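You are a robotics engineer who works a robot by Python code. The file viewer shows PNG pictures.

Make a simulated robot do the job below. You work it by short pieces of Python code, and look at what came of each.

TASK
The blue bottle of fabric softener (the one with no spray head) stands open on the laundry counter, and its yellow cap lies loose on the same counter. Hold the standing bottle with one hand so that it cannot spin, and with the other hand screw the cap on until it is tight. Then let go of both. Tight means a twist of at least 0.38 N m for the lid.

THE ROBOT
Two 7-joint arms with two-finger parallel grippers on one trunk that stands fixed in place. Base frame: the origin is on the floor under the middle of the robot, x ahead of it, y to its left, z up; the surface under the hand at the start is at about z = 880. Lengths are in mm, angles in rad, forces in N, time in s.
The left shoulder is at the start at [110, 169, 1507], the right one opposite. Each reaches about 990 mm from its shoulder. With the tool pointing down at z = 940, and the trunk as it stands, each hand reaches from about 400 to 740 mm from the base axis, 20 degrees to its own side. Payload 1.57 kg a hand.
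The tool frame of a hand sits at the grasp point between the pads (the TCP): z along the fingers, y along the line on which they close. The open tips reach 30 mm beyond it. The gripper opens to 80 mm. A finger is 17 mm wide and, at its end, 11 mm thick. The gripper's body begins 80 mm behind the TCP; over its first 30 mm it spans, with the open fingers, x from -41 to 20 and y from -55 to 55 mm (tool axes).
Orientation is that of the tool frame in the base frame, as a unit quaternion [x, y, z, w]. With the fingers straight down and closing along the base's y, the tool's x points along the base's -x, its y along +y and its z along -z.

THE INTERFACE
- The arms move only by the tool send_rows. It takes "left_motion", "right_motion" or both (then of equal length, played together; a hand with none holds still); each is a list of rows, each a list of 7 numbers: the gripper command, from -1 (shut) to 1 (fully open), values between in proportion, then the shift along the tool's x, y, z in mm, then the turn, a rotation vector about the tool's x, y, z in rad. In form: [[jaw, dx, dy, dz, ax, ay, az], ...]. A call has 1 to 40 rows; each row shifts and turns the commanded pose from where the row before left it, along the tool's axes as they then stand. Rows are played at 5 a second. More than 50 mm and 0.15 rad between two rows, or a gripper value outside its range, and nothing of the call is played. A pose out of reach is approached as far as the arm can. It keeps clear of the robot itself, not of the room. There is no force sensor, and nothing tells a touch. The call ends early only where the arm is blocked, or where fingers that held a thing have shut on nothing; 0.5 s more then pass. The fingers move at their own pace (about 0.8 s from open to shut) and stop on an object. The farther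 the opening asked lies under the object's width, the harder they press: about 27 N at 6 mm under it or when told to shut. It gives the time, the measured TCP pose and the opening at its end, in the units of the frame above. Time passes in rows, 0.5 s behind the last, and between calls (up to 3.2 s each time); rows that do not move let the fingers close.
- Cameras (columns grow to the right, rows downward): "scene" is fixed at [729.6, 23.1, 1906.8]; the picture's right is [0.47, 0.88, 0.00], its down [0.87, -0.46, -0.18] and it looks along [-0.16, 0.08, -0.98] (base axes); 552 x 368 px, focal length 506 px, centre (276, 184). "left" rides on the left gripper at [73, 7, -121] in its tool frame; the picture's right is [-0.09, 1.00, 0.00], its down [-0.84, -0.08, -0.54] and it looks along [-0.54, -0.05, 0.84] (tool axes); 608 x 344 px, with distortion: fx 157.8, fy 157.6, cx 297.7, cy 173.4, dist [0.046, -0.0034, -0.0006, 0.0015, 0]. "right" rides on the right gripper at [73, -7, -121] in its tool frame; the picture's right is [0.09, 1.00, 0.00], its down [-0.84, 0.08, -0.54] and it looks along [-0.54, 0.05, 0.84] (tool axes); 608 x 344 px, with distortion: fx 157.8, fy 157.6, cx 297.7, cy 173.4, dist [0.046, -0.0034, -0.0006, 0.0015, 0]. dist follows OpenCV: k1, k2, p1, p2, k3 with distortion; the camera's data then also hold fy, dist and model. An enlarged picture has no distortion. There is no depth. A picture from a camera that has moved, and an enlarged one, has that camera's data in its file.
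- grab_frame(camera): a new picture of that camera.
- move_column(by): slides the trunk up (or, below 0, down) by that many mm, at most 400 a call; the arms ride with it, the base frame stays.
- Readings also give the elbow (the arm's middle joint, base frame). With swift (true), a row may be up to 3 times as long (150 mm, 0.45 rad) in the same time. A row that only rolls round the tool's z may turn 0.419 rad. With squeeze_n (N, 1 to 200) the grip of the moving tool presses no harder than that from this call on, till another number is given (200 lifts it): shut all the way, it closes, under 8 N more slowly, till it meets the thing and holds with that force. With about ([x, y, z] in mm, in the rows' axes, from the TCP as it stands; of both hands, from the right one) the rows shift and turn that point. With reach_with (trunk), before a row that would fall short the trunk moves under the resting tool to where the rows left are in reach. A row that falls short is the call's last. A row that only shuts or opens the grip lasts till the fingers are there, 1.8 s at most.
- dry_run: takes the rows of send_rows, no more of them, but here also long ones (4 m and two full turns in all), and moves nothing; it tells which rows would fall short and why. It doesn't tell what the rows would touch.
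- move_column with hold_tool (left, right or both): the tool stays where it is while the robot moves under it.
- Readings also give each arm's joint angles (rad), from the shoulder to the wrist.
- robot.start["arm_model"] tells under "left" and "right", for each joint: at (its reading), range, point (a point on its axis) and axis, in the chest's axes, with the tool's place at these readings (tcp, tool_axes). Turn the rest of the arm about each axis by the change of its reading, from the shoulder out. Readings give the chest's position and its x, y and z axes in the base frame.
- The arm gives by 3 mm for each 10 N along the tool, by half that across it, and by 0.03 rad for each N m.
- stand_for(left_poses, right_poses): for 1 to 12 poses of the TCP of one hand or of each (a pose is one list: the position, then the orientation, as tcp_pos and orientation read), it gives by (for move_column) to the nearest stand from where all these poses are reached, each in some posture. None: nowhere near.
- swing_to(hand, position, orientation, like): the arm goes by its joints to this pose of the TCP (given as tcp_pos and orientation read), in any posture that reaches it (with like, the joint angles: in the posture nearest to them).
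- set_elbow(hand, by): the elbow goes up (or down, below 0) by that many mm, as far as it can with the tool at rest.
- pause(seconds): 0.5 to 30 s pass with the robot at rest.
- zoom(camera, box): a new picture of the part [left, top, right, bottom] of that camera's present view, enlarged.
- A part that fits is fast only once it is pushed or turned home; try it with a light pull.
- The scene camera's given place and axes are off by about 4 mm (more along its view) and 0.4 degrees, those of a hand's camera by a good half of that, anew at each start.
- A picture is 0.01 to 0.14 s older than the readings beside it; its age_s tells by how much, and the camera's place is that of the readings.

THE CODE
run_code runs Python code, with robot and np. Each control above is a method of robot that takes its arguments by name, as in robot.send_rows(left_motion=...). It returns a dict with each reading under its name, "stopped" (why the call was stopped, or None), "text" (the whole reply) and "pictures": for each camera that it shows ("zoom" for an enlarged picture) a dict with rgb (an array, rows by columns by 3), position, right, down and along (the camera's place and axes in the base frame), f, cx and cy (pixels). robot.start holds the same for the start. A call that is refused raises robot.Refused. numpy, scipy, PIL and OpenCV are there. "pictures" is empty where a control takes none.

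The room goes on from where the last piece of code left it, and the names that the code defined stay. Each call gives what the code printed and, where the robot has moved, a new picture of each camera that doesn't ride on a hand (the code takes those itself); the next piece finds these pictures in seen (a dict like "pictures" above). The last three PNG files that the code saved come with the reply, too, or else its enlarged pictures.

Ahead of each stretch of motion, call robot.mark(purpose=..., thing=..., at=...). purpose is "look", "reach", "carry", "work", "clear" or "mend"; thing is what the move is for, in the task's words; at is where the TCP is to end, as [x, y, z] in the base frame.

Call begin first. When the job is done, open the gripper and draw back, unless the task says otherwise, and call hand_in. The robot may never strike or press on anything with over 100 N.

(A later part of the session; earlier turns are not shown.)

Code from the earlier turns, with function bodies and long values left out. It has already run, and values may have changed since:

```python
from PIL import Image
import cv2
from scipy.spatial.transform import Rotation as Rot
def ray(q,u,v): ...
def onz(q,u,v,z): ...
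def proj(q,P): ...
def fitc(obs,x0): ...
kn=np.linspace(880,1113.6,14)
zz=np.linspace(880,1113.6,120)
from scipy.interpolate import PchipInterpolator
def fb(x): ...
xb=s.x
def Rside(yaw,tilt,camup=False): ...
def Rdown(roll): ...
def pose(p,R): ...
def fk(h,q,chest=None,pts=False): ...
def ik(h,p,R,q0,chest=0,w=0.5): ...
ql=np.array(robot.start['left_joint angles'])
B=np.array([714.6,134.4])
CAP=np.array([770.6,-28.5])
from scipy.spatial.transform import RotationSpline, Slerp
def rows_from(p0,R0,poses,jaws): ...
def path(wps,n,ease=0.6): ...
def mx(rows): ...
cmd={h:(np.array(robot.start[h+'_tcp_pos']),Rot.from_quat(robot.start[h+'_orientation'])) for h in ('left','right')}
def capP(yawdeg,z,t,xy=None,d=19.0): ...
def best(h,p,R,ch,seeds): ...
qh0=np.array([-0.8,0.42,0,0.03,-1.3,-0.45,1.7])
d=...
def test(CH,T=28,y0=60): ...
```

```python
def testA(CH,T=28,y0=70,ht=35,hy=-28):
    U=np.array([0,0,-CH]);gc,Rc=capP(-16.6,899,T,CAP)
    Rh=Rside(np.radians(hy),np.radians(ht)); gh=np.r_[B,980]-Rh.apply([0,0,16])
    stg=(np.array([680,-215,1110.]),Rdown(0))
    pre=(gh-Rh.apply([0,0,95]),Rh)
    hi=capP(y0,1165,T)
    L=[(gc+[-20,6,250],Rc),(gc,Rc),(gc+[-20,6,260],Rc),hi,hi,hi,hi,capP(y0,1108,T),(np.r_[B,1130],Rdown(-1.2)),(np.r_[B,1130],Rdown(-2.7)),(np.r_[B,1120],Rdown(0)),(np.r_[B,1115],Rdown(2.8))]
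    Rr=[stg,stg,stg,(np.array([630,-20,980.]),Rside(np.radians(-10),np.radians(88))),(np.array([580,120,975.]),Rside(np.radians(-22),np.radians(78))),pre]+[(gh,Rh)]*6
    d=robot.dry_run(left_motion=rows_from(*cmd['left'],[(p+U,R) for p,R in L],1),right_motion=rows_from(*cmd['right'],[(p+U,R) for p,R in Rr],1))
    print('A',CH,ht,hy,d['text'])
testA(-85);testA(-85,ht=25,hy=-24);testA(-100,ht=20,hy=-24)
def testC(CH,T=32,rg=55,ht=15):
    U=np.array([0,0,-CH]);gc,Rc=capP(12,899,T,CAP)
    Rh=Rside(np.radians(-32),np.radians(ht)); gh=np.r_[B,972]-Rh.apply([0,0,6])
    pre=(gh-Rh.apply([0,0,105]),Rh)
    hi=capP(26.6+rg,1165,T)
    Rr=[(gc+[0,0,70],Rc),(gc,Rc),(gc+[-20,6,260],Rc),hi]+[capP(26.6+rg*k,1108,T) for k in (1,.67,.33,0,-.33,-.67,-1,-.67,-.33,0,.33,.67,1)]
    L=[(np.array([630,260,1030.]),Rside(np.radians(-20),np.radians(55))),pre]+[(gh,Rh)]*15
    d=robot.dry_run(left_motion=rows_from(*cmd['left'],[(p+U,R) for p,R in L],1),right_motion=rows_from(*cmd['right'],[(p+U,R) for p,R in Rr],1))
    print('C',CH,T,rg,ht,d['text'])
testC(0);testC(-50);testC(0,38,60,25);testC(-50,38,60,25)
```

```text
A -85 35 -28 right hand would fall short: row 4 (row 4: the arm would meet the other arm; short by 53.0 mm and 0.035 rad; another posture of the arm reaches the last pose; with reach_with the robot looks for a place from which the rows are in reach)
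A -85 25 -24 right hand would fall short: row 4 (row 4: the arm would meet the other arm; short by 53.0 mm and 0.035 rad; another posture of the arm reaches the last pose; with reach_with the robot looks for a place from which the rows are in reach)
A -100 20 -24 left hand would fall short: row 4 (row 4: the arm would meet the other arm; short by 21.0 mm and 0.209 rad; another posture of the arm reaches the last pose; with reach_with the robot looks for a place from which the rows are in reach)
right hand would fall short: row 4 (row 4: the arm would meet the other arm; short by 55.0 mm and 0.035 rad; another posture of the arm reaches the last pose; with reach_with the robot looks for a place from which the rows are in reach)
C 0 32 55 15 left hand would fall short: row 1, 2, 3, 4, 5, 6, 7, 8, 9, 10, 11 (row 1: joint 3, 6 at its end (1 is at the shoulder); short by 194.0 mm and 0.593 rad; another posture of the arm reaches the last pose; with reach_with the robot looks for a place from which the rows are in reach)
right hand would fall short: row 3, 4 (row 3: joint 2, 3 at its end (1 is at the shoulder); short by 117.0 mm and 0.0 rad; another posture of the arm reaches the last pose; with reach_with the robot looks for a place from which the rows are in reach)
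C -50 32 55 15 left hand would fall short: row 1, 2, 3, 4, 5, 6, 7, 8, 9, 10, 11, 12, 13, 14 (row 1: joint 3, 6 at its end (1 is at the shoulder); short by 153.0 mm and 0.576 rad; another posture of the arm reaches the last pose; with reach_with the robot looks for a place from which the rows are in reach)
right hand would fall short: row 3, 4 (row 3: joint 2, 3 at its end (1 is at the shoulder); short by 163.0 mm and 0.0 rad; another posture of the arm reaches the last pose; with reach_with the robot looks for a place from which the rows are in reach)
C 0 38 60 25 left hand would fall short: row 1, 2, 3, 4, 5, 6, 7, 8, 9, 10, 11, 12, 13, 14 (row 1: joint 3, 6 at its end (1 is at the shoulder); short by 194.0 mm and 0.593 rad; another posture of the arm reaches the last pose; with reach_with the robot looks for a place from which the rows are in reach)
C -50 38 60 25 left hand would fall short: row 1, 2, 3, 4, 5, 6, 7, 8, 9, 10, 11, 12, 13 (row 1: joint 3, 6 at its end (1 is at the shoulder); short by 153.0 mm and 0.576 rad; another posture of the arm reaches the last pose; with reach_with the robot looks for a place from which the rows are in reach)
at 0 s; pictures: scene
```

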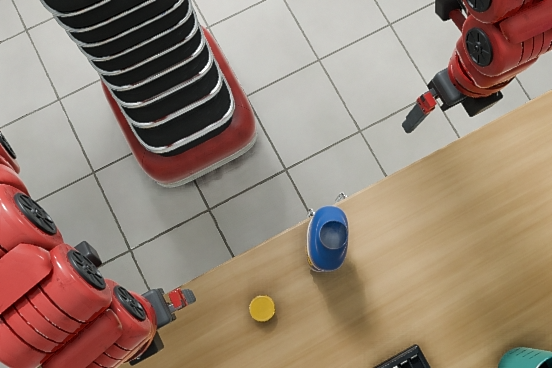

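```python
def testA(CH,y0,y1,T=28,ht=35,hy=-28,zr=960,hz=1165,lab=''):
    U=np.array([0,0,-CH]);gc,Rc=capP(-16.6,899,T,CAP)
    Rh=Rside(np.radians(hy),np.radians(ht)); gh=np.r_[B,980]-Rh.apply([0,0,16])
    stg=(np.array([675,-215,1090.]),Rdown(0))
    pre=(gh-Rh.apply([0,0,85]),Rh)
    hi=capP(y0,hz,T)
    L=[(gc+[-20,6,250],Rc),(gc,Rc),(gc+[-20,6,260],Rc),hi,hi,hi,hi,hi,capP(y0,1108,T),capP(y1,1108,T),(np.r_[B,1130],Rdown(-np.radians(y1)-0.4)),(np.r_[B,1130],Rdown(-2.7)),(np.r_[B,1120],Rdown(0)),(np.r_[B,1115],Rdown(2.8))]
    Rr=[stg,stg,stg,(np.array([660,-140,zr+10.]),Rdown(0)),(np.array([630,-20,zr]),Rside(np.radians(-10),np.radians(88))),(np.array([585,125,zr+5.]),Rside(np.radians(-24),np.radians(76))),pre]+[(gh,Rh)]*7
    d=robot.dry_run(left_motion=rows_from(*cmd['left'],[(p+U,R) for p,R in L],1),right_motion=rows_from(*cmd['right'],[(p+U,R) for p,R in Rr],1))
    print('A',CH,y0,y1,ht,hy,zr,d['text'].replace('; another posture of the arm reaches the last pose; with reach_with the robot looks for a place from which the rows are in reach',''))
for CH in (-72,-85):
    for y0,y1 in ((75,50),(60,45),(-40,-70),(-55,-75),(-17,-60)):
        testA(CH,y0,y1)
```

```text
A -72 75 50 35 -28 960 left hand would fall short: row 9 (row 9: the arm would meet the other arm; short by 20.0 mm and 0.0 rad)
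right hand would fall short: row 6, 7, 8, 9 (row 6: joint 2, 3 at its end (1 is at the shoulder); short by 123.0 mm and 0.262 rad)
A -72 60 45 35 -28 960 left hand would fall short: row 9, 10 (row 9: the arm would meet the other arm; short by 20.0 mm and 0.0 rad)
right hand would fall short: row 6, 7, 8, 9 (row 6: joint 2, 3 at its end (1 is at the shoulder); short by 114.0 mm and 0.244 rad)
A -72 -40 -70 35 -28 960 left hand would fall short: row 9, 12, 13 (row 9: the arm would meet the other arm; short by 37.0 mm and 0.0 rad)
right hand would fall short: row 6, 7, 8, 9 (row 6: joint 2, 3 at its end (1 is at the shoulder); short by 114.0 mm and 0.244 rad)
A -72 -55 -75 35 -28 960 left hand would fall short: row 12, 13 (row 12: joint 7 at its end (1 is at the shoulder); short by 1.0 mm and 0.367 rad)
right hand would fall short: row 6, 7 (row 6: joint 2, 3 at its end (1 is at the shoulder); short by 124.0 mm and 0.262 rad)
A -72 -17 -60 35 -28 960 left hand would fall short: row 4, 5, 6, 7, 8, 9, 12, 13 (row 4: joint 3, 6 at its end (1 is at the shoulder); short by 31.0 mm and 0.0 rad)
right hand would fall short: row 6, 7, 8, 9 (row 6: joint 2, 3 at its end (1 is at the shoulder); short by 114.0 mm and 0.244 rad)
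A -85 75 50 35 -28 960 left hand would fall short: row 9 (row 9: the arm would meet the other arm; short by 20.0 mm and 0.0 rad)
right hand would fall short: row 6, 7, 8, 9 (row 6: joint 2, 3 at its end (1 is at the shoulder); short by 139.0 mm and 0.297 rad)
A -85 60 45 35 -28 960 left hand would fall short: row 9 (row 9: the arm would meet the other arm; short by 57.0 mm and 0.0 rad)
right hand would fall short: row 6, 7, 8, 9, 10, 11 (row 6: the arm would meet the other arm; short by 136.0 mm and 0.297 rad)
A -85 -40 -70 35 -28 960 left hand would fall short: row 9, 12, 13 (row 9: the arm would meet the other arm; short by 14.0 mm and 0.0 rad)
right hand would fall short: row 6, 7, 8 (row 6: joint 2, 3 at its end (1 is at the shoulder); short by 133.0 mm and 0.279 rad)
A -85 -55 -75 35 -28 960 left hand would fall short: row 12, 13 (row 12: joint 7 at its end (1 is at the shoulder); short by 0.0 mm and 0.384 rad)
right hand would fall short: row 6, 7 (row 6: joint 2, 3 at its end (1 is at the shoulder); short by 133.0 mm and 0.297 rad)
A -85 -17 -60 35 -28 960 left hand would fall short: row 4, 5, 6, 7, 8, 9, 12, 13 (row 4: joint 3, 6 at its end (1 is at the shoulder); short by 31.0 mm and 0.0 rad)
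right hand would fall short: row 6, 7, 8, 9 (row 6: joint 2, 3 at its end (1 is at the shoulder); short by 133.0 mm and 0.279 rad)
at 0 s; pictures: scene
```

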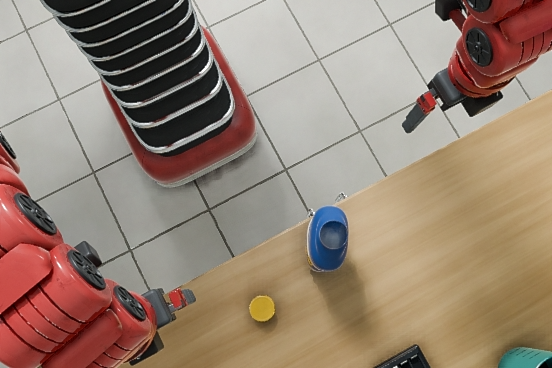

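```python
np.set_printoptions(suppress=True,linewidth=160)
def short(t): return t.replace('; with reach_with the robot looks for a place from which the rows are in reach','').replace(' (1 is at the shoulder)','')
for ht in (10,20):
    Rh=Rside(np.radians(-32),np.radians(ht)); gh=np.r_[B,972]-Rh.apply([0,0,8]); pre=gh-Rh.apply([0,0,105])
    qp,e=ik('left',pre,Rh,np.array([0.6,0.1,-0.1,0.5,0.5,-0.4,0]));qg,e2=ik('left',gh,Rh,qp)
    print(ht,pre.round(),qp.round(2),round(e,1),qg.round(2),round(e2,1))
    W=[fk('left',ql+(qp-ql)*t) for t in np.linspace(0,1,11)[1:]]
    print(np.array([w[0] for w in W]).round().T)
    d=robot.dry_run(left_motion=rows_from(*cmd['left'],W+[(gh,Rh)],1));print(short(d['text']))
    for mid in ([(np.array([640,300,1050.]),Rside(np.radians(-10),np.radians(82))),(np.array([635,230,990.]),Rside(np.radians(-25),np.radians(50)))],
                [(np.array([650,300,1100.]),Rside(np.radians(-15),np.radians(78)))]):
        d=robot.dry_run(left_motion=rows_from(*cmd['left'],mid+[(pre,Rh),(gh,Rh)],1));print('  ',short(d['text']))
```

```text
10 [620. 193. 992.] [ 0.92  0.02 -0.14  0.39  1.12 -0.5  -1.5 ] 0.0 [ 0.76  0.12 -0.17  0.21  1.22 -0.35 -1.85] 0.0
[[ 660.  687.  708.  722.  728.  726.  713.  691.  660.  620.]
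 [ 305.  286.  273.  266.  261.  257.  250.  238.  219.  193.]
 [1237. 1222. 1205. 1185. 1159. 1127. 1092. 1055. 1020.  992.]]
every row is in reach
   left hand would fall short: row 1, 2, 3, 4 (row 1: joint 3, 6 at its end; short by 107.0 mm and 0.122 rad; another posture of the arm reaches the last pose)
   left hand would fall short: row 1, 2, 3 (row 1: joint 3, 6 at its end; short by 78.0 mm and 0.175 rad; another posture of the arm reaches the last pose)
20 [ 625.  191. 1011.] [ 0.75  0.05 -0.08  0.48  0.99 -0.52 -1.04] 0.0 [ 0.62  0.11 -0.14  0.34  0.86 -0.4  -1.25] 0.0
[[ 669.  702.  727.  744.  750.  746.  731.  705.  669.  625.]
 [ 304.  287.  277.  273.  270.  267.  258.  244.  221.  191.]
 [1247. 1239. 1227. 1208. 1181. 1148. 1110. 1073. 1038. 1011.]]
every row is in reach
   left hand would fall short: row 1, 2, 3, 4 (row 1: joint 3, 6 at its end; short by 107.0 mm and 0.122 rad; another posture of the arm reaches the last pose)
   left hand would fall short: row 1, 2, 3 (row 1: joint 3, 6 at its end; short by 78.0 mm and 0.175 rad; another posture of the arm reaches the last pose)
at 0 s; pictures: scene
```

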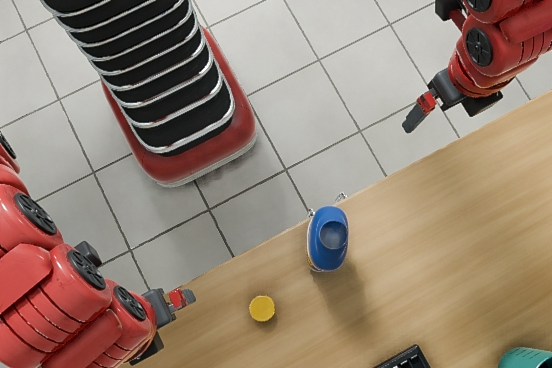

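```python
from scipy.spatial import cKDTree
def bottle_pts(c=B,th=np.radians(-32)):
    a=PchipInterpolator(kn,xb[4:18])(zz);b=PchipInterpolator(kn,xb[18:32])(zz);nn=2+(xb[3]-2)*np.clip((1100-zz)/50,0,1)
    t=np.linspace(0,2*np.pi,160)[:,None]
    r=(np.abs(np.cos(t)/a)**nn+np.abs(np.sin(t)/b)**nn)**(-1/nn)
    return np.c_[(c[0]+r*np.cos(t+th)).ravel(),(c[1]+r*np.sin(t+th)).ravel(),np.tile(zz,160)]
BT=cKDTree(bottle_pts())
def hand_pts(w=80):
    f=[(x,s*(w/2+y),z) for x in(-8.5,8.5) for s in(-1,1) for y in(0,11) for z in np.linspace(-80,30,12)]
    b=[(x,y,z) for x in(-41,-10,20) for y in np.linspace(-55,55,7) for z in(-80,-110)]
    c=[(x,y,z) for x in(50,95) for y in(-30,0,30) for z in(-105,-140)]
    return np.array(f+b+c)
def clear(poses,w=80): return np.array([BT.query(p+R.apply(hand_pts(w)))[0].min() for p,R in poses]).round()
T=38
Rh=Rside(np.radians(-32),np.radians(15)); gh=np.r_[B,970]-Rh.apply([0,0,6]); pre=gh-Rh.apply([0,0,110])
qp,e=ik('left',pre,Rh,np.array([0.8,0.05,-0.1,0.45,1.0,-0.5,-1.2]));print(qp.round(2),e)
N=16
tt=np.arange(1,N+1)/N;tt=tt-0.5*np.sin(2*np.pi*tt)/(2*np.pi)
WL=[]
for t in tt:
    p,R=fk('left',ql+(qp-ql)*t);p0_,R0_=fk('left',ql)
    p=p+(1-t)*(cmd['left'][0]-p0_)+np.array([-85,10,0])*6.75*t*t*(1-t)
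    WL.append((p,R))
WL[-1]=(pre,Rh)
print(np.array([w[0] for w in WL]).round().T,clear(WL),mx(rows_from(*cmd['left'],WL,1)))
gc,Rc=capP(20,900,T,CAP,17.8);prc=gc-Rc.apply([0,0,55])+[0,0,15]
qc,e=ik('right',prc,Rc,np.array([0.1,0.25,-0.2,0.2,0.2,-0.35,0]));print(qc.round(2),e)
sl=Slerp([0,1],Rot.concatenate([cmd['right'][1],Rc]))
WR=[(cmd['right'][0]*(1-t)+prc*t+np.array([45,0,0])*4*t*(1-t),sl(min(1,1-(1-t)**1.6))) for t in tt]
print(np.array([w[0] for w in WR]).round().T,clear(WR),mx(rows_from(*cmd['right'],WR,1)))
d=robot.dry_run(left_motion=rows_from(*cmd['left'],WL,1),right_motion=rows_from(*cmd['right'],WR,1));print(short(d['text']))
for rg in (56,62):
    Rr=WR[1::2]+[(gc,Rc),capP(30,1000,T,CAP),capP(55,1140,T,CAP*0.7+B*0.3),capP(26.6+rg,1165,T)]+[capP(26.6+rg*k,1112,T) for k in (1,.67,.33,0,-.33,-.67,-1,-.67,-.33,0,.33,.67,1,.67,.33,0,-.33,-.67,-1)]
    L=WL[1::2]+[(gh,Rh)]*(len(Rr)-8)
    for n in (25,len(Rr)):
      try:
        d=robot.dry_run(left_motion=rows_from(*cmd['left'],L[:n],1),right_motion=rows_from(*cmd['right'],Rr[:n],1));print(rg,n,short(d['text']))
      except robot.Refused as ex: print(ex)
```

```text
[ 0.84  0.03 -0.1   0.44  1.07 -0.51 -1.26] 0.00017220807370321858
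[[ 645.  657.  668.  678.  685.  686.  682.  672.  658.  643.  630.  622.  617.  616.  617.  620.]
 [ 320.  311.  301.  292.  284.  279.  276.  276.  274.  269.  259.  246.  232.  218.  206.  194.]
 [1249. 1244. 1239. 1233. 1224. 1212. 1194. 1169. 1139. 1106. 1076. 1051. 1032. 1018. 1008. 1000.]] [166. 155. 146. 137. 129. 120. 108.  97.  89.  79.  65.  55.  48.  43.  39.  37.] (np.float64(36.0), np.float64(0.175))
[ 0.17  0.21 -0.26  0.38 -0.21 -0.53 -0.4 ] 0.0025248249874881565
[[ 706.  713.  721.  730.  739.  748.  755.  759.  760.  758.  754.  749.  743.  738.  733.  728.]
 [-134. -131. -126. -121. -115. -107.  -99.  -90.  -82.  -73.  -66.  -60.  -54.  -50.  -47.  -44.]
 [1243. 1233. 1220. 1205. 1185. 1163. 1138. 1112. 1086. 1062. 1039. 1020. 1004.  992.  981.  972.]] [220. 212. 203. 193. 182. 170. 153. 136. 122. 111. 101.  95.  90.  88.  84.  79.] (np.float64(27.8), np.float64(0.081))
every row is in reach
56 25 every row is in reach
56 31 every row is in reach
62 25 right hand would fall short: row 15, 16, 17, 18, 19, 20, 21, 22, 23, 24 (row 15: joint 2, 3 at its end; short by 3.0 mm and 0.122 rad; another posture of the arm reaches the last pose)
62 31 right hand would fall short: row 15, 16, 17, 18, 19, 20, 21, 22, 23, 24, 27, 28, 29, 30, 31 (row 15: joint 2, 3 at its end; short by 3.0 mm and 0.122 rad; another posture of the arm reaches the last pose)
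at 0 s; pictures: scene
```

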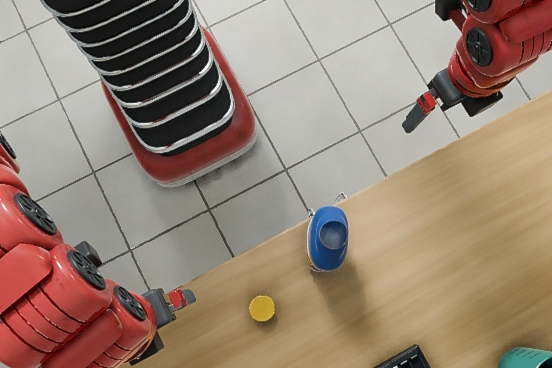

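```python
def rightway(T,N):
    tt=np.arange(1,N+1)/N;tt=tt-0.5*np.sin(2*np.pi*tt)/(2*np.pi)
    gc,Rc=capP(20,900,T,CAP,17.8);prc=gc-Rc.apply([0,0,55])+[0,0,15]
    sl=Slerp([0,1],Rot.concatenate([cmd['right'][1],Rc]))
    return [(cmd['right'][0]*(1-t)+prc*t+np.array([45,0,0])*4*t*(1-t),sl(min(1,1-abs(1-t)**1.6))) for t in tt],(gc,Rc)
for T_ in (30,34,38,43):
  W,g=rightway(T_,16)
  for rg,z in ((52,1100),(52,1130),(57,1100),(57,1130),(61,1112)):
    Rr=W[1::2]+[g,capP(30,1000,T_,CAP),capP(55,1140,T_,CAP*0.7+B*0.3),capP(26.6+rg,1160,T_)]+[capP(26.6+rg*k,z,T_) for k in (1,.67,.33,0,-.33,-.67,-1,-.67,-.33,0,.33,.67,1,.67,.33,0,-.33,-.67,-1)]
    L=WL[1::2]+[(gh,Rh)]*(len(Rr)-8)
    d=robot.dry_run(left_motion=rows_from(*cmd['left'],L,1),right_motion=rows_from(*cmd['right'],Rr,1));print(T_,rg,z,short(d['text']))
```

```text
30 52 1100 every row is in reach
30 52 1130 every row is in reach
30 57 1100 every row is in reach
30 57 1130 every row is in reach
30 61 1112 every row is in reach
34 52 1100 every row is in reach
34 52 1130 every row is in reach
34 57 1100 right hand would fall short: row 16, 17, 18, 21, 22, 23, 24 (row 16: joint 2, 3 at its end; short by 4.0 mm and 0.332 rad; another posture of the arm reaches the last pose)
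34 57 1130 every row is in reach
34 61 1112 every row is in reach
38 52 1100 every row is in reach
38 52 1130 every row is in reach
38 57 1100 right hand would fall short: row 15, 16, 17, 18, 19, 20, 21, 22, 23, 24 (row 15: joint 2, 3 at its end; short by 3.0 mm and 0.14 rad; another posture of the arm reaches the last pose)
38 57 1130 every row is in reach
38 61 1112 right hand would fall short: row 27, 28, 29, 30, 31 (row 27: joint 2, 3 at its end; short by 3.0 mm and 0.122 rad; another posture of the arm reaches the last pose)
43 52 1100 every row is in reach
43 52 1130 every row is in reach
43 57 1100 every row is in reach
43 57 1130 every row is in reach
43 61 1112 every row is in reach
at 0 s; pictures: scene
```

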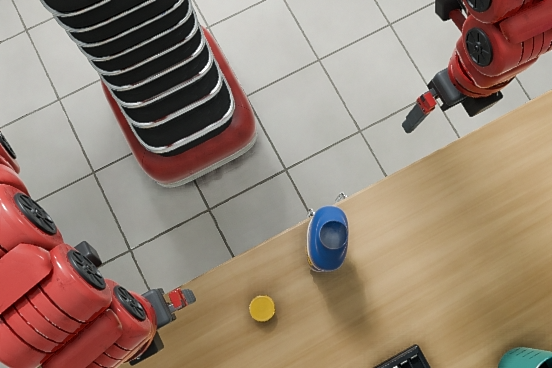

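```python
T=30;N=20
tt=np.arange(1,N+1)/N;tt=np.clip(tt-0.5*np.sin(2*np.pi*tt)/(2*np.pi),0,1)
WL=[]
for t in tt:
    p,R=fk('left',ql+(qp-ql)*t)
    WL.append((p+(1-t)*(cmd['left'][0]-p0_)+np.array([-85,10,0])*6.75*t*t*(1-t),R))
WL[-1]=(pre,Rh)
gc,Rc=capP(15,900,T,CAP,18);prc=gc-Rc.apply([0,0,50])+[0,0,15]
sl=Slerp([0,1],Rot.concatenate([cmd['right'][1],Rc]))
WR=[(cmd['right'][0]*(1-t)+prc*t+np.array([30,0,0])*4*t*(1-t),sl(min(1,1-abs(1-t)**1.6))) for t in tt]
last={}
def report(r):
    global last; last=r
    print('t',r['time_s'],'stopped',r['stopped'],'chest',r.get('chest position'))
    for h in ('left','right'):
        p=np.array(r[h+'_tcp_pos']);R=Rot.from_quat(r[h+'_orientation'])
        print(h,p,'dp',(p-cmd[h][0]).round(1),'dr',(R*cmd[h][1].inv()).as_rotvec().round(4),'w',r[h+'_gripper_width'],r[h+'_joint angles'])
def go(L=None,R=None,jl=1,jr=1,check=True,**kw):
    a={}
    if L is not None:a['left_motion']=rows_from(*cmd['left'],L,jl)
    if R is not None:a['right_motion']=rows_from(*cmd['right'],R,jr)
    if check:
        d=robot.dry_run(**a)
        if 'every row is in reach' not in d['text']: raise RuntimeError(d['text'])
    r=robot.send_rows(**a,**kw)
    if L is not None:cmd['left']=L[-1]
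    if R is not None:cmd['right']=R[-1]
    report(r)
    if r['stopped']: print(r['text'])
    return r
print(mx(rows_from(*cmd['left'],WL,1)),mx(rows_from(*cmd['right'],WR,1)),clear(WL).min(),clear(WR).min())
robot.mark(purpose='reach',thing='blue bottle of fabric softener (left hand) and its yellow cap (right hand)',at=[float(a) for a in prc])
r=go(WL,WR);print(r['text'])
l=robot.grab_frame(camera='left')['pictures']['left']; rr_=robot.grab_frame(camera='right')['pictures']['right']
Image.fromarray(np.vstack([l['rgb'],rr_['rgb']])).resize((1216,1376),Image.LANCZOS).save('lr.png')
```

```text
(np.float64(28.7), np.float64(0.14)) (np.float64(22.3), np.float64(0.05)) 37.0 74.0
t 5.5 stopped None chest [4.8, 0.4, 1421.0]
left [ 618.9  194.  1000.1] dp [-0.7  0.2  0.1] dr [ 0.0015  0.0049 -0.0009] w 80.1 [0.963, -0.024, -0.389, 0.433, 0.531, -0.548, -1.55]
right [735.7 -38.9 977.6] dp [-2.1 -1.6  3.7] dr [-0.0011 -0.0032 -0.0005] w 80.0 [0.569, 0.569, -0.56, -0.176, -0.093, -0.14, 0.391]
time_s: 5.5
left_tcp_pos: [618.9, 194.0, 1000.1]
left_orientation: [0.219, 0.764, -0.168, 0.583]
left_gripper_width: 80.1
left_joint angles: [0.963, -0.024, -0.389, 0.433, 0.531, -0.548, -1.55]
left_elbow: [277.2, 174.0, 1072.6]
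right_tcp_pos: [735.7, -38.9, 977.6]
right_orientation: [-0.126, 0.957, 0.033, 0.258]
right_gripper_width: 80.0
right_joint angles: [0.569, 0.569, -0.56, -0.176, -0.093, -0.14, 0.391]
right_elbow: [477.6, -136.9, 1319.0]
left joints allow a turn about the tool's z of: [1.745, -4.887]
right joints allow a turn about the tool's z of: [3.142, -3.316]
trunk travel left (down, up): [-821.0, 69.0]
chest position: [4.8, 0.4, 1421.0]
chest axes: [[1.0, 0.0, -0.0027], [0.0, 1.0, -0.0002], [0.0027, 0.0002, 1.0]]
at 5 s; pictures: scene, lr.png
```

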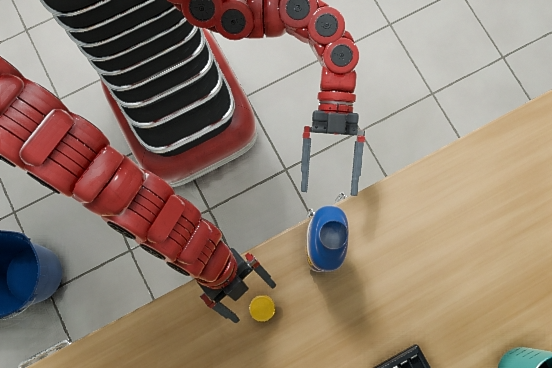

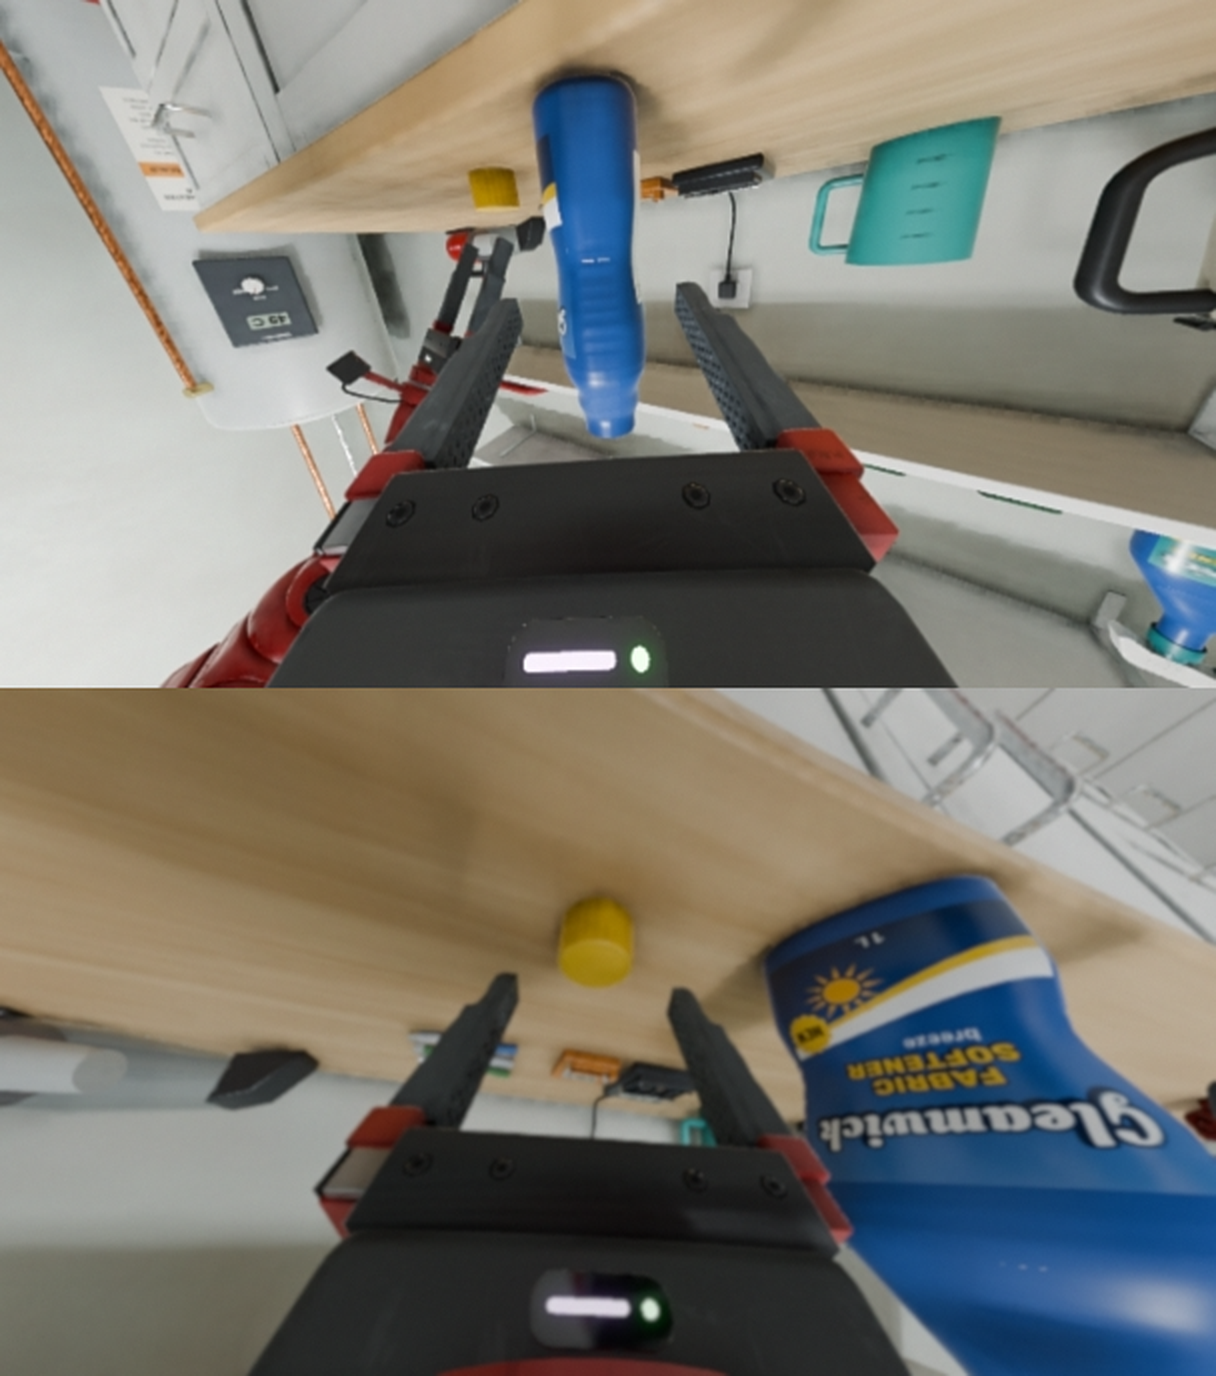

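```python
def circ(c,z,r,n=90):
    t=np.linspace(0,2*np.pi,n);return np.c_[c[0]+r*np.cos(t),c[1]+r*np.sin(t),np.full(n,z)]
def over(q,curves,name,s=2):
    im=np.array(Image.fromarray(q['rgb']).resize((q['rgb'].shape[1]*s,q['rgb'].shape[0]*s),Image.LANCZOS))
    for P in curves:
        for u,v in proj(q,P)*s:
            if abs(u)<1e4 and abs(v)<1e4: cv2.circle(im,(int(round(u)),int(round(v))),1,(255,0,0),-1)
    Image.fromarray(im).save(name)
def Z(cam,box): return robot.zoom(camera=cam,box=box)['pictures']['zoom']
c2=Z('right',[248,95,348,160]);c3=Z('left',[215,70,280,120]);b2=Z('left',[200,25,400,230])
cc=[circ(CAP,912,24),circ(CAP,880,24.5)]
over(c2,cc,'a.png');over(c3,cc,'b.png')
bp=bottle_pts().reshape(160,120,3)
over(b2,[bp[::2,i] for i in (0,25,45,72,119)],'c.png')
```

```text
at 5 s; pictures: a.png, b.png, c.png
```

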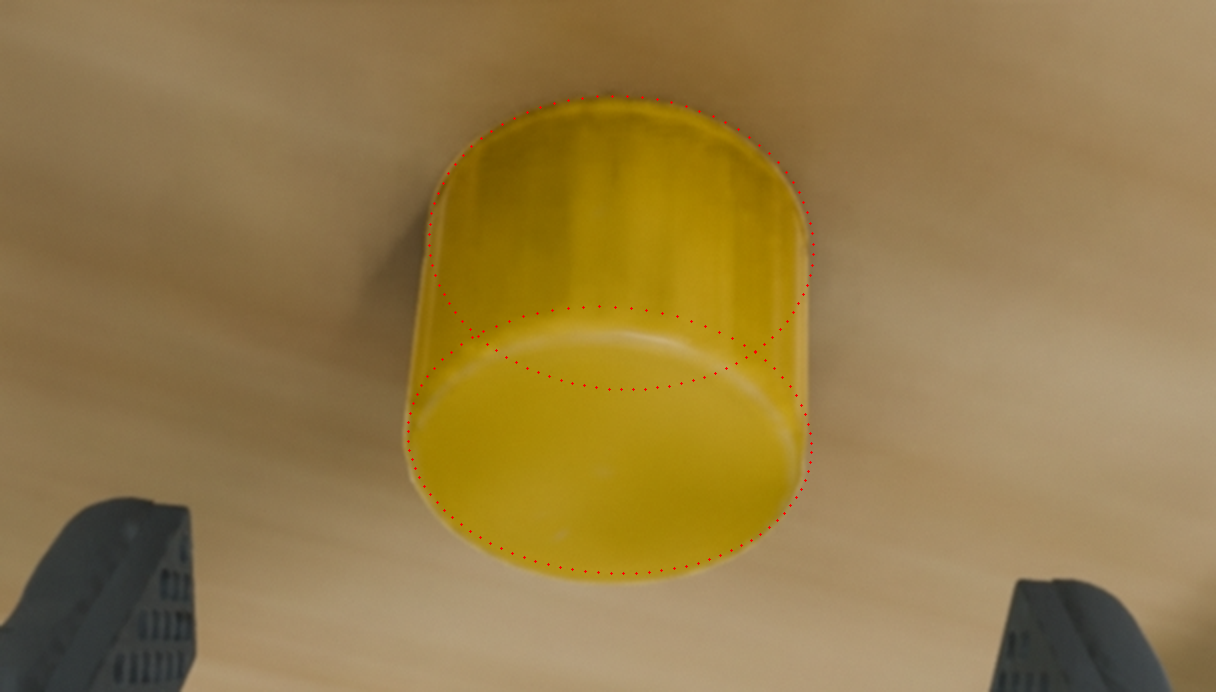

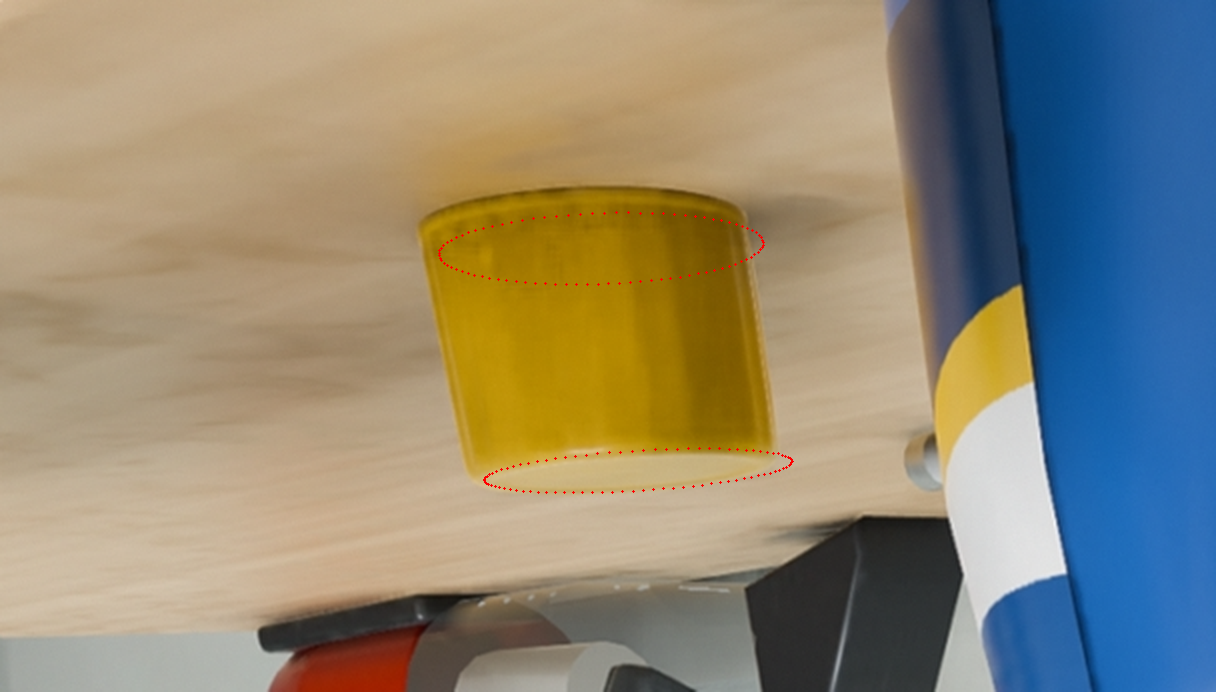

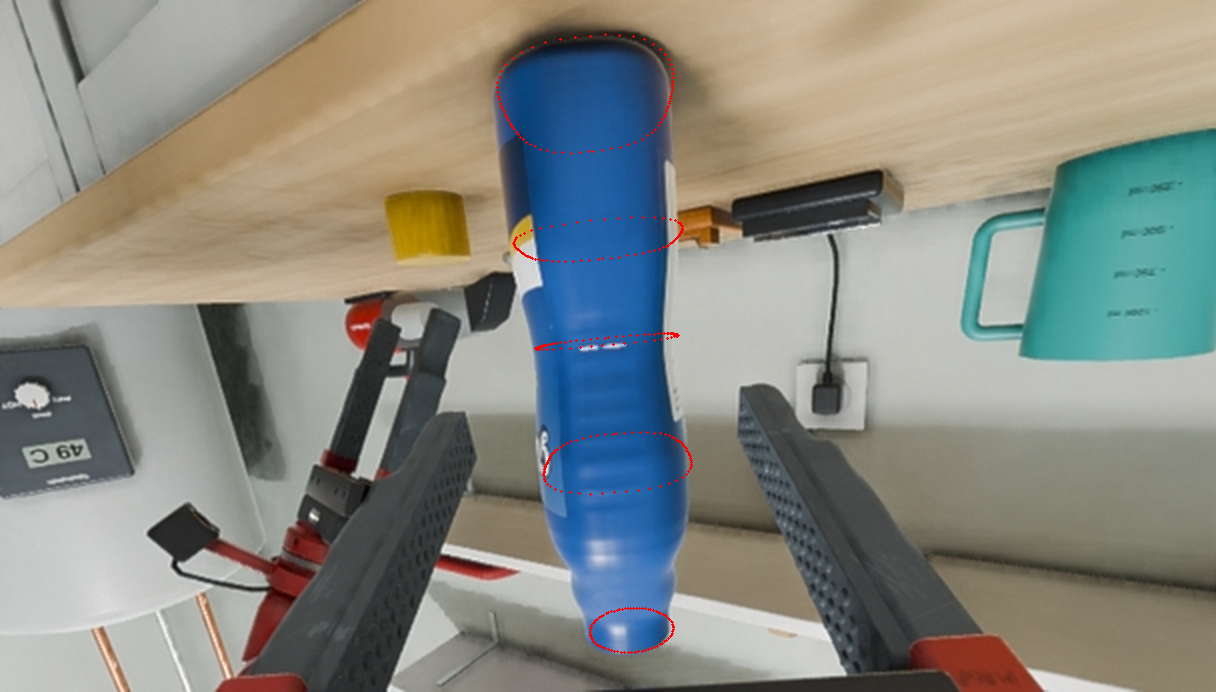

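```python
def meas(h,r=None):
    r=r or last;return np.array(r[h+'_tcp_pos']),Rot.from_quat(r[h+'_orientation'])
tips=np.array([(8.5,-40,30),(-8.5,-40,30),(8.5,40,30),(-8.5,40,30)])
for h,q in (('left',b2),('right',c2)):
    p,R=meas(h);print(h,(proj(q,p+R.apply(tips))*2).round(),q['f'],R.inv().apply(q['position']-p))
s2=Z('scene',[285,110,385,280]);s3=Z('scene',[190,245,300,330])
def fing(h,w=80):
    p,R=meas(h);return p+R.apply([(x,s*w/2,z) for x in(-8.5,8.5) for s in(-1,1) for z in np.linspace(-30,30,13)])
over(s2,[fing('left')]+[bp[::2,i] for i in (72,119)],'a.png',3)
over(s3,[fing('right'),circ(CAP,913,24)],'b.png')
```

```text
left [[476. 415.]
 [487. 463.]
 [740. 391.]
 [738. 442.]] 273.3 [  74.24079638    4.49498685 -123.37021215]
right [[ 181.  513.]
 [ 188.  674.]
 [1020.  584.]
 [ 982.  738.]] 848.6 [  72.75548171   -6.18845302 -120.10484141]
at 5 s; pictures: a.png, b.png
```

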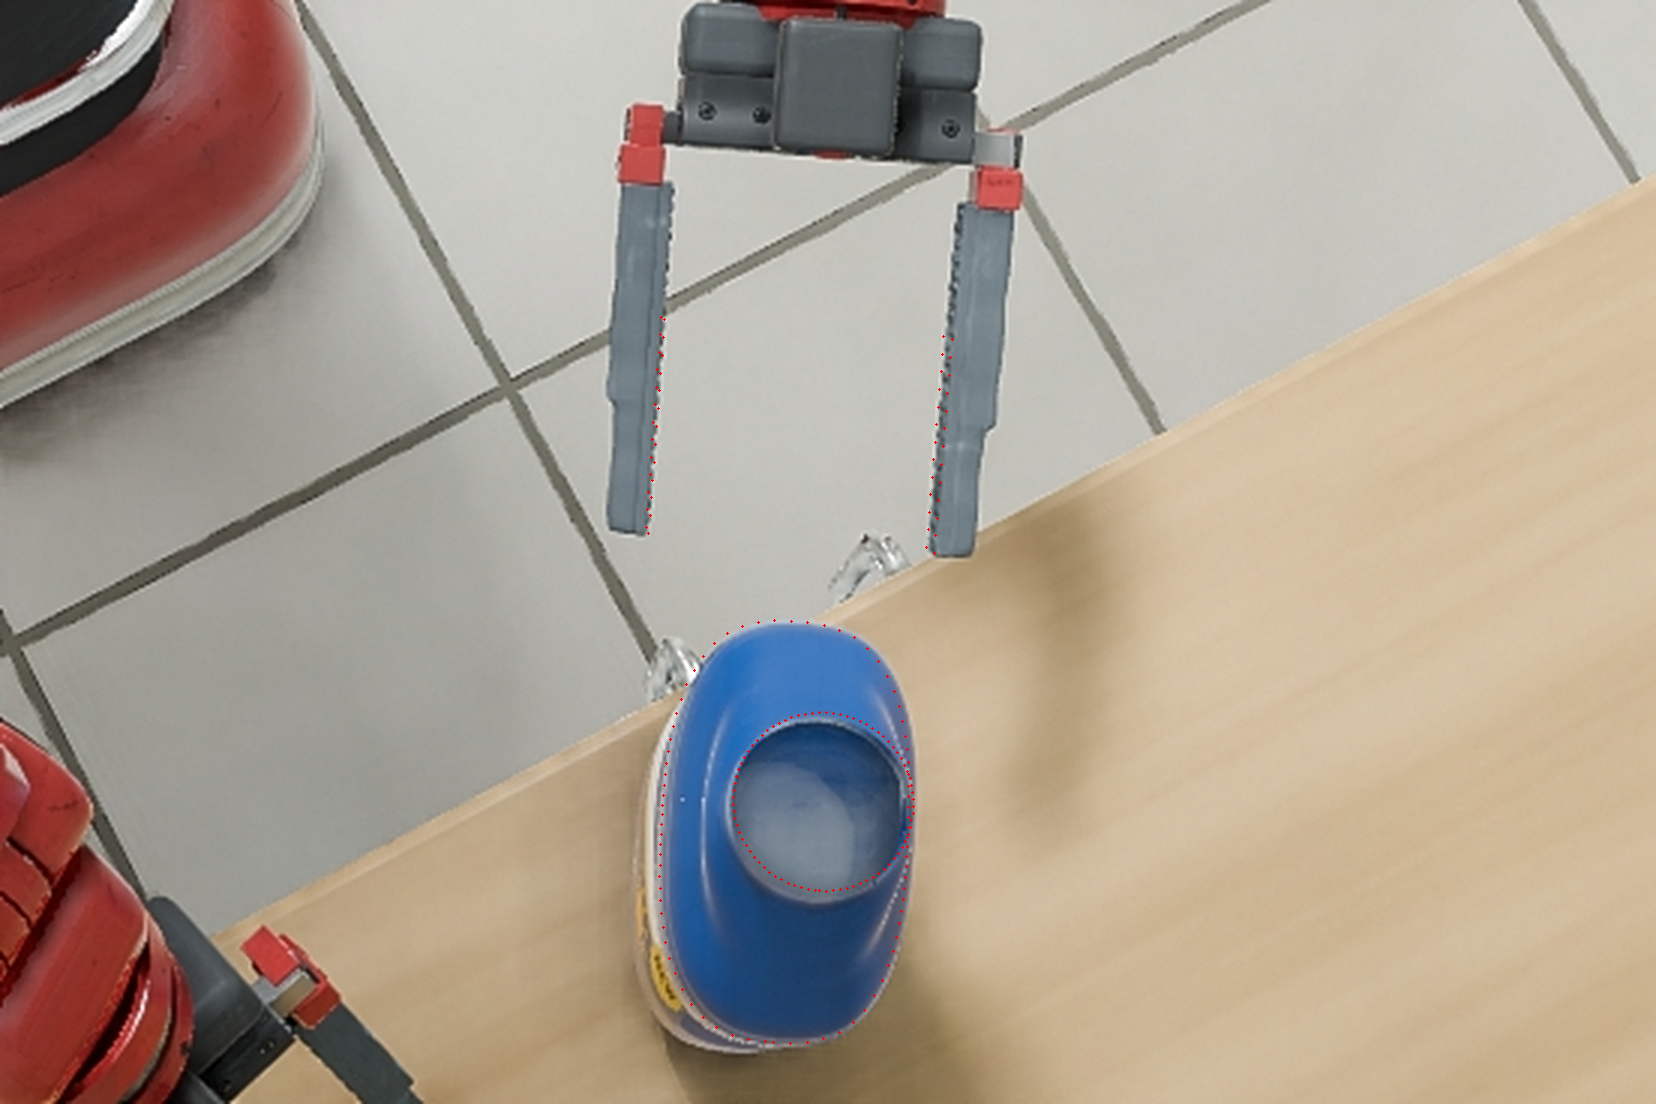

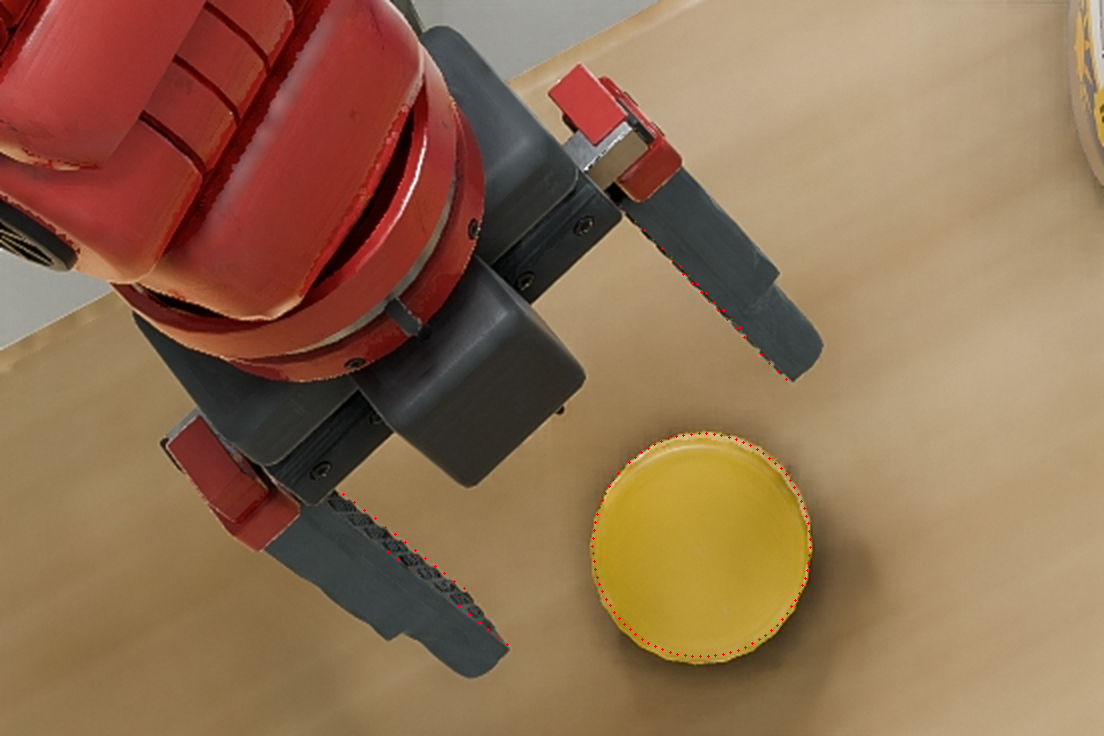

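```python
B=np.array([715.0,133.5]);CAP=np.array([771.2,-28.9])
for h in ('left','right'): cmd[h]=(meas(h)[0],cmd[h][1])
gh=np.r_[B,970]-Rh.apply([0,0,5]);gc,Rc=capP(15,901,T,CAP,18)
PL=path([cmd['left'],(gh,Rh)],8);PR=path([cmd['right'],(gc,Rc)],8)
print(clear(PL),clear(PR))
robot.mark(purpose='reach',thing='blue bottle of fabric softener (left hand) and its yellow cap (right hand)',at=[float(a) for a in gc])
r=go(PL+[PL[-1]]*2,PR+[PR[-1]]*2,jl=[1]*9+[-1],jr=[1,.9,.8,.7,.7,.7,.7,.7,.7,-1])
c4=Z('right',[228,95,368,200]);s4=Z('scene',[280,175,380,285])
over(s4,[fing('left',r['left_gripper_width'])]+[circ(B,1113.6,22)],'a.png',2)
over(c4,[circ(CAP,914,24),circ(CAP,879.5,24.5)],'b.png')
l=robot.grab_frame(camera='left')['pictures']['left']; rr_=robot.grab_frame(camera='right')['pictures']['right']
Image.fromarray(np.vstack([l['rgb'],rr_['rgb']])).resize((1216,1376),Image.LANCZOS).save('lr.png')
```

```text
[33. 25. 17. 11.  9.  9.  9.  9.] [75. 74. 72. 71. 71. 70. 70. 69.]
t 9.7 stopped None chest [5.2, 0.6, 1421.0]
left [708.6 133.9 971.6] dp [-2.3 -2.2  0.3] dr [-0.0005  0.0038 -0.0017] w 60.9 [0.92, 0.061, -0.396, 0.272, 0.565, -0.372, -1.618]
right [762.3 -30.8 915.4] dp [-0.2  0.4 -1.2] dr [-0.0027  0.0049  0.0015] w 49.1 [0.319, 0.44, -0.33, -0.072, -0.309, -0.192, 0.239]
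at 10 s; pictures: scene, a.png, b.png, lr.png
```

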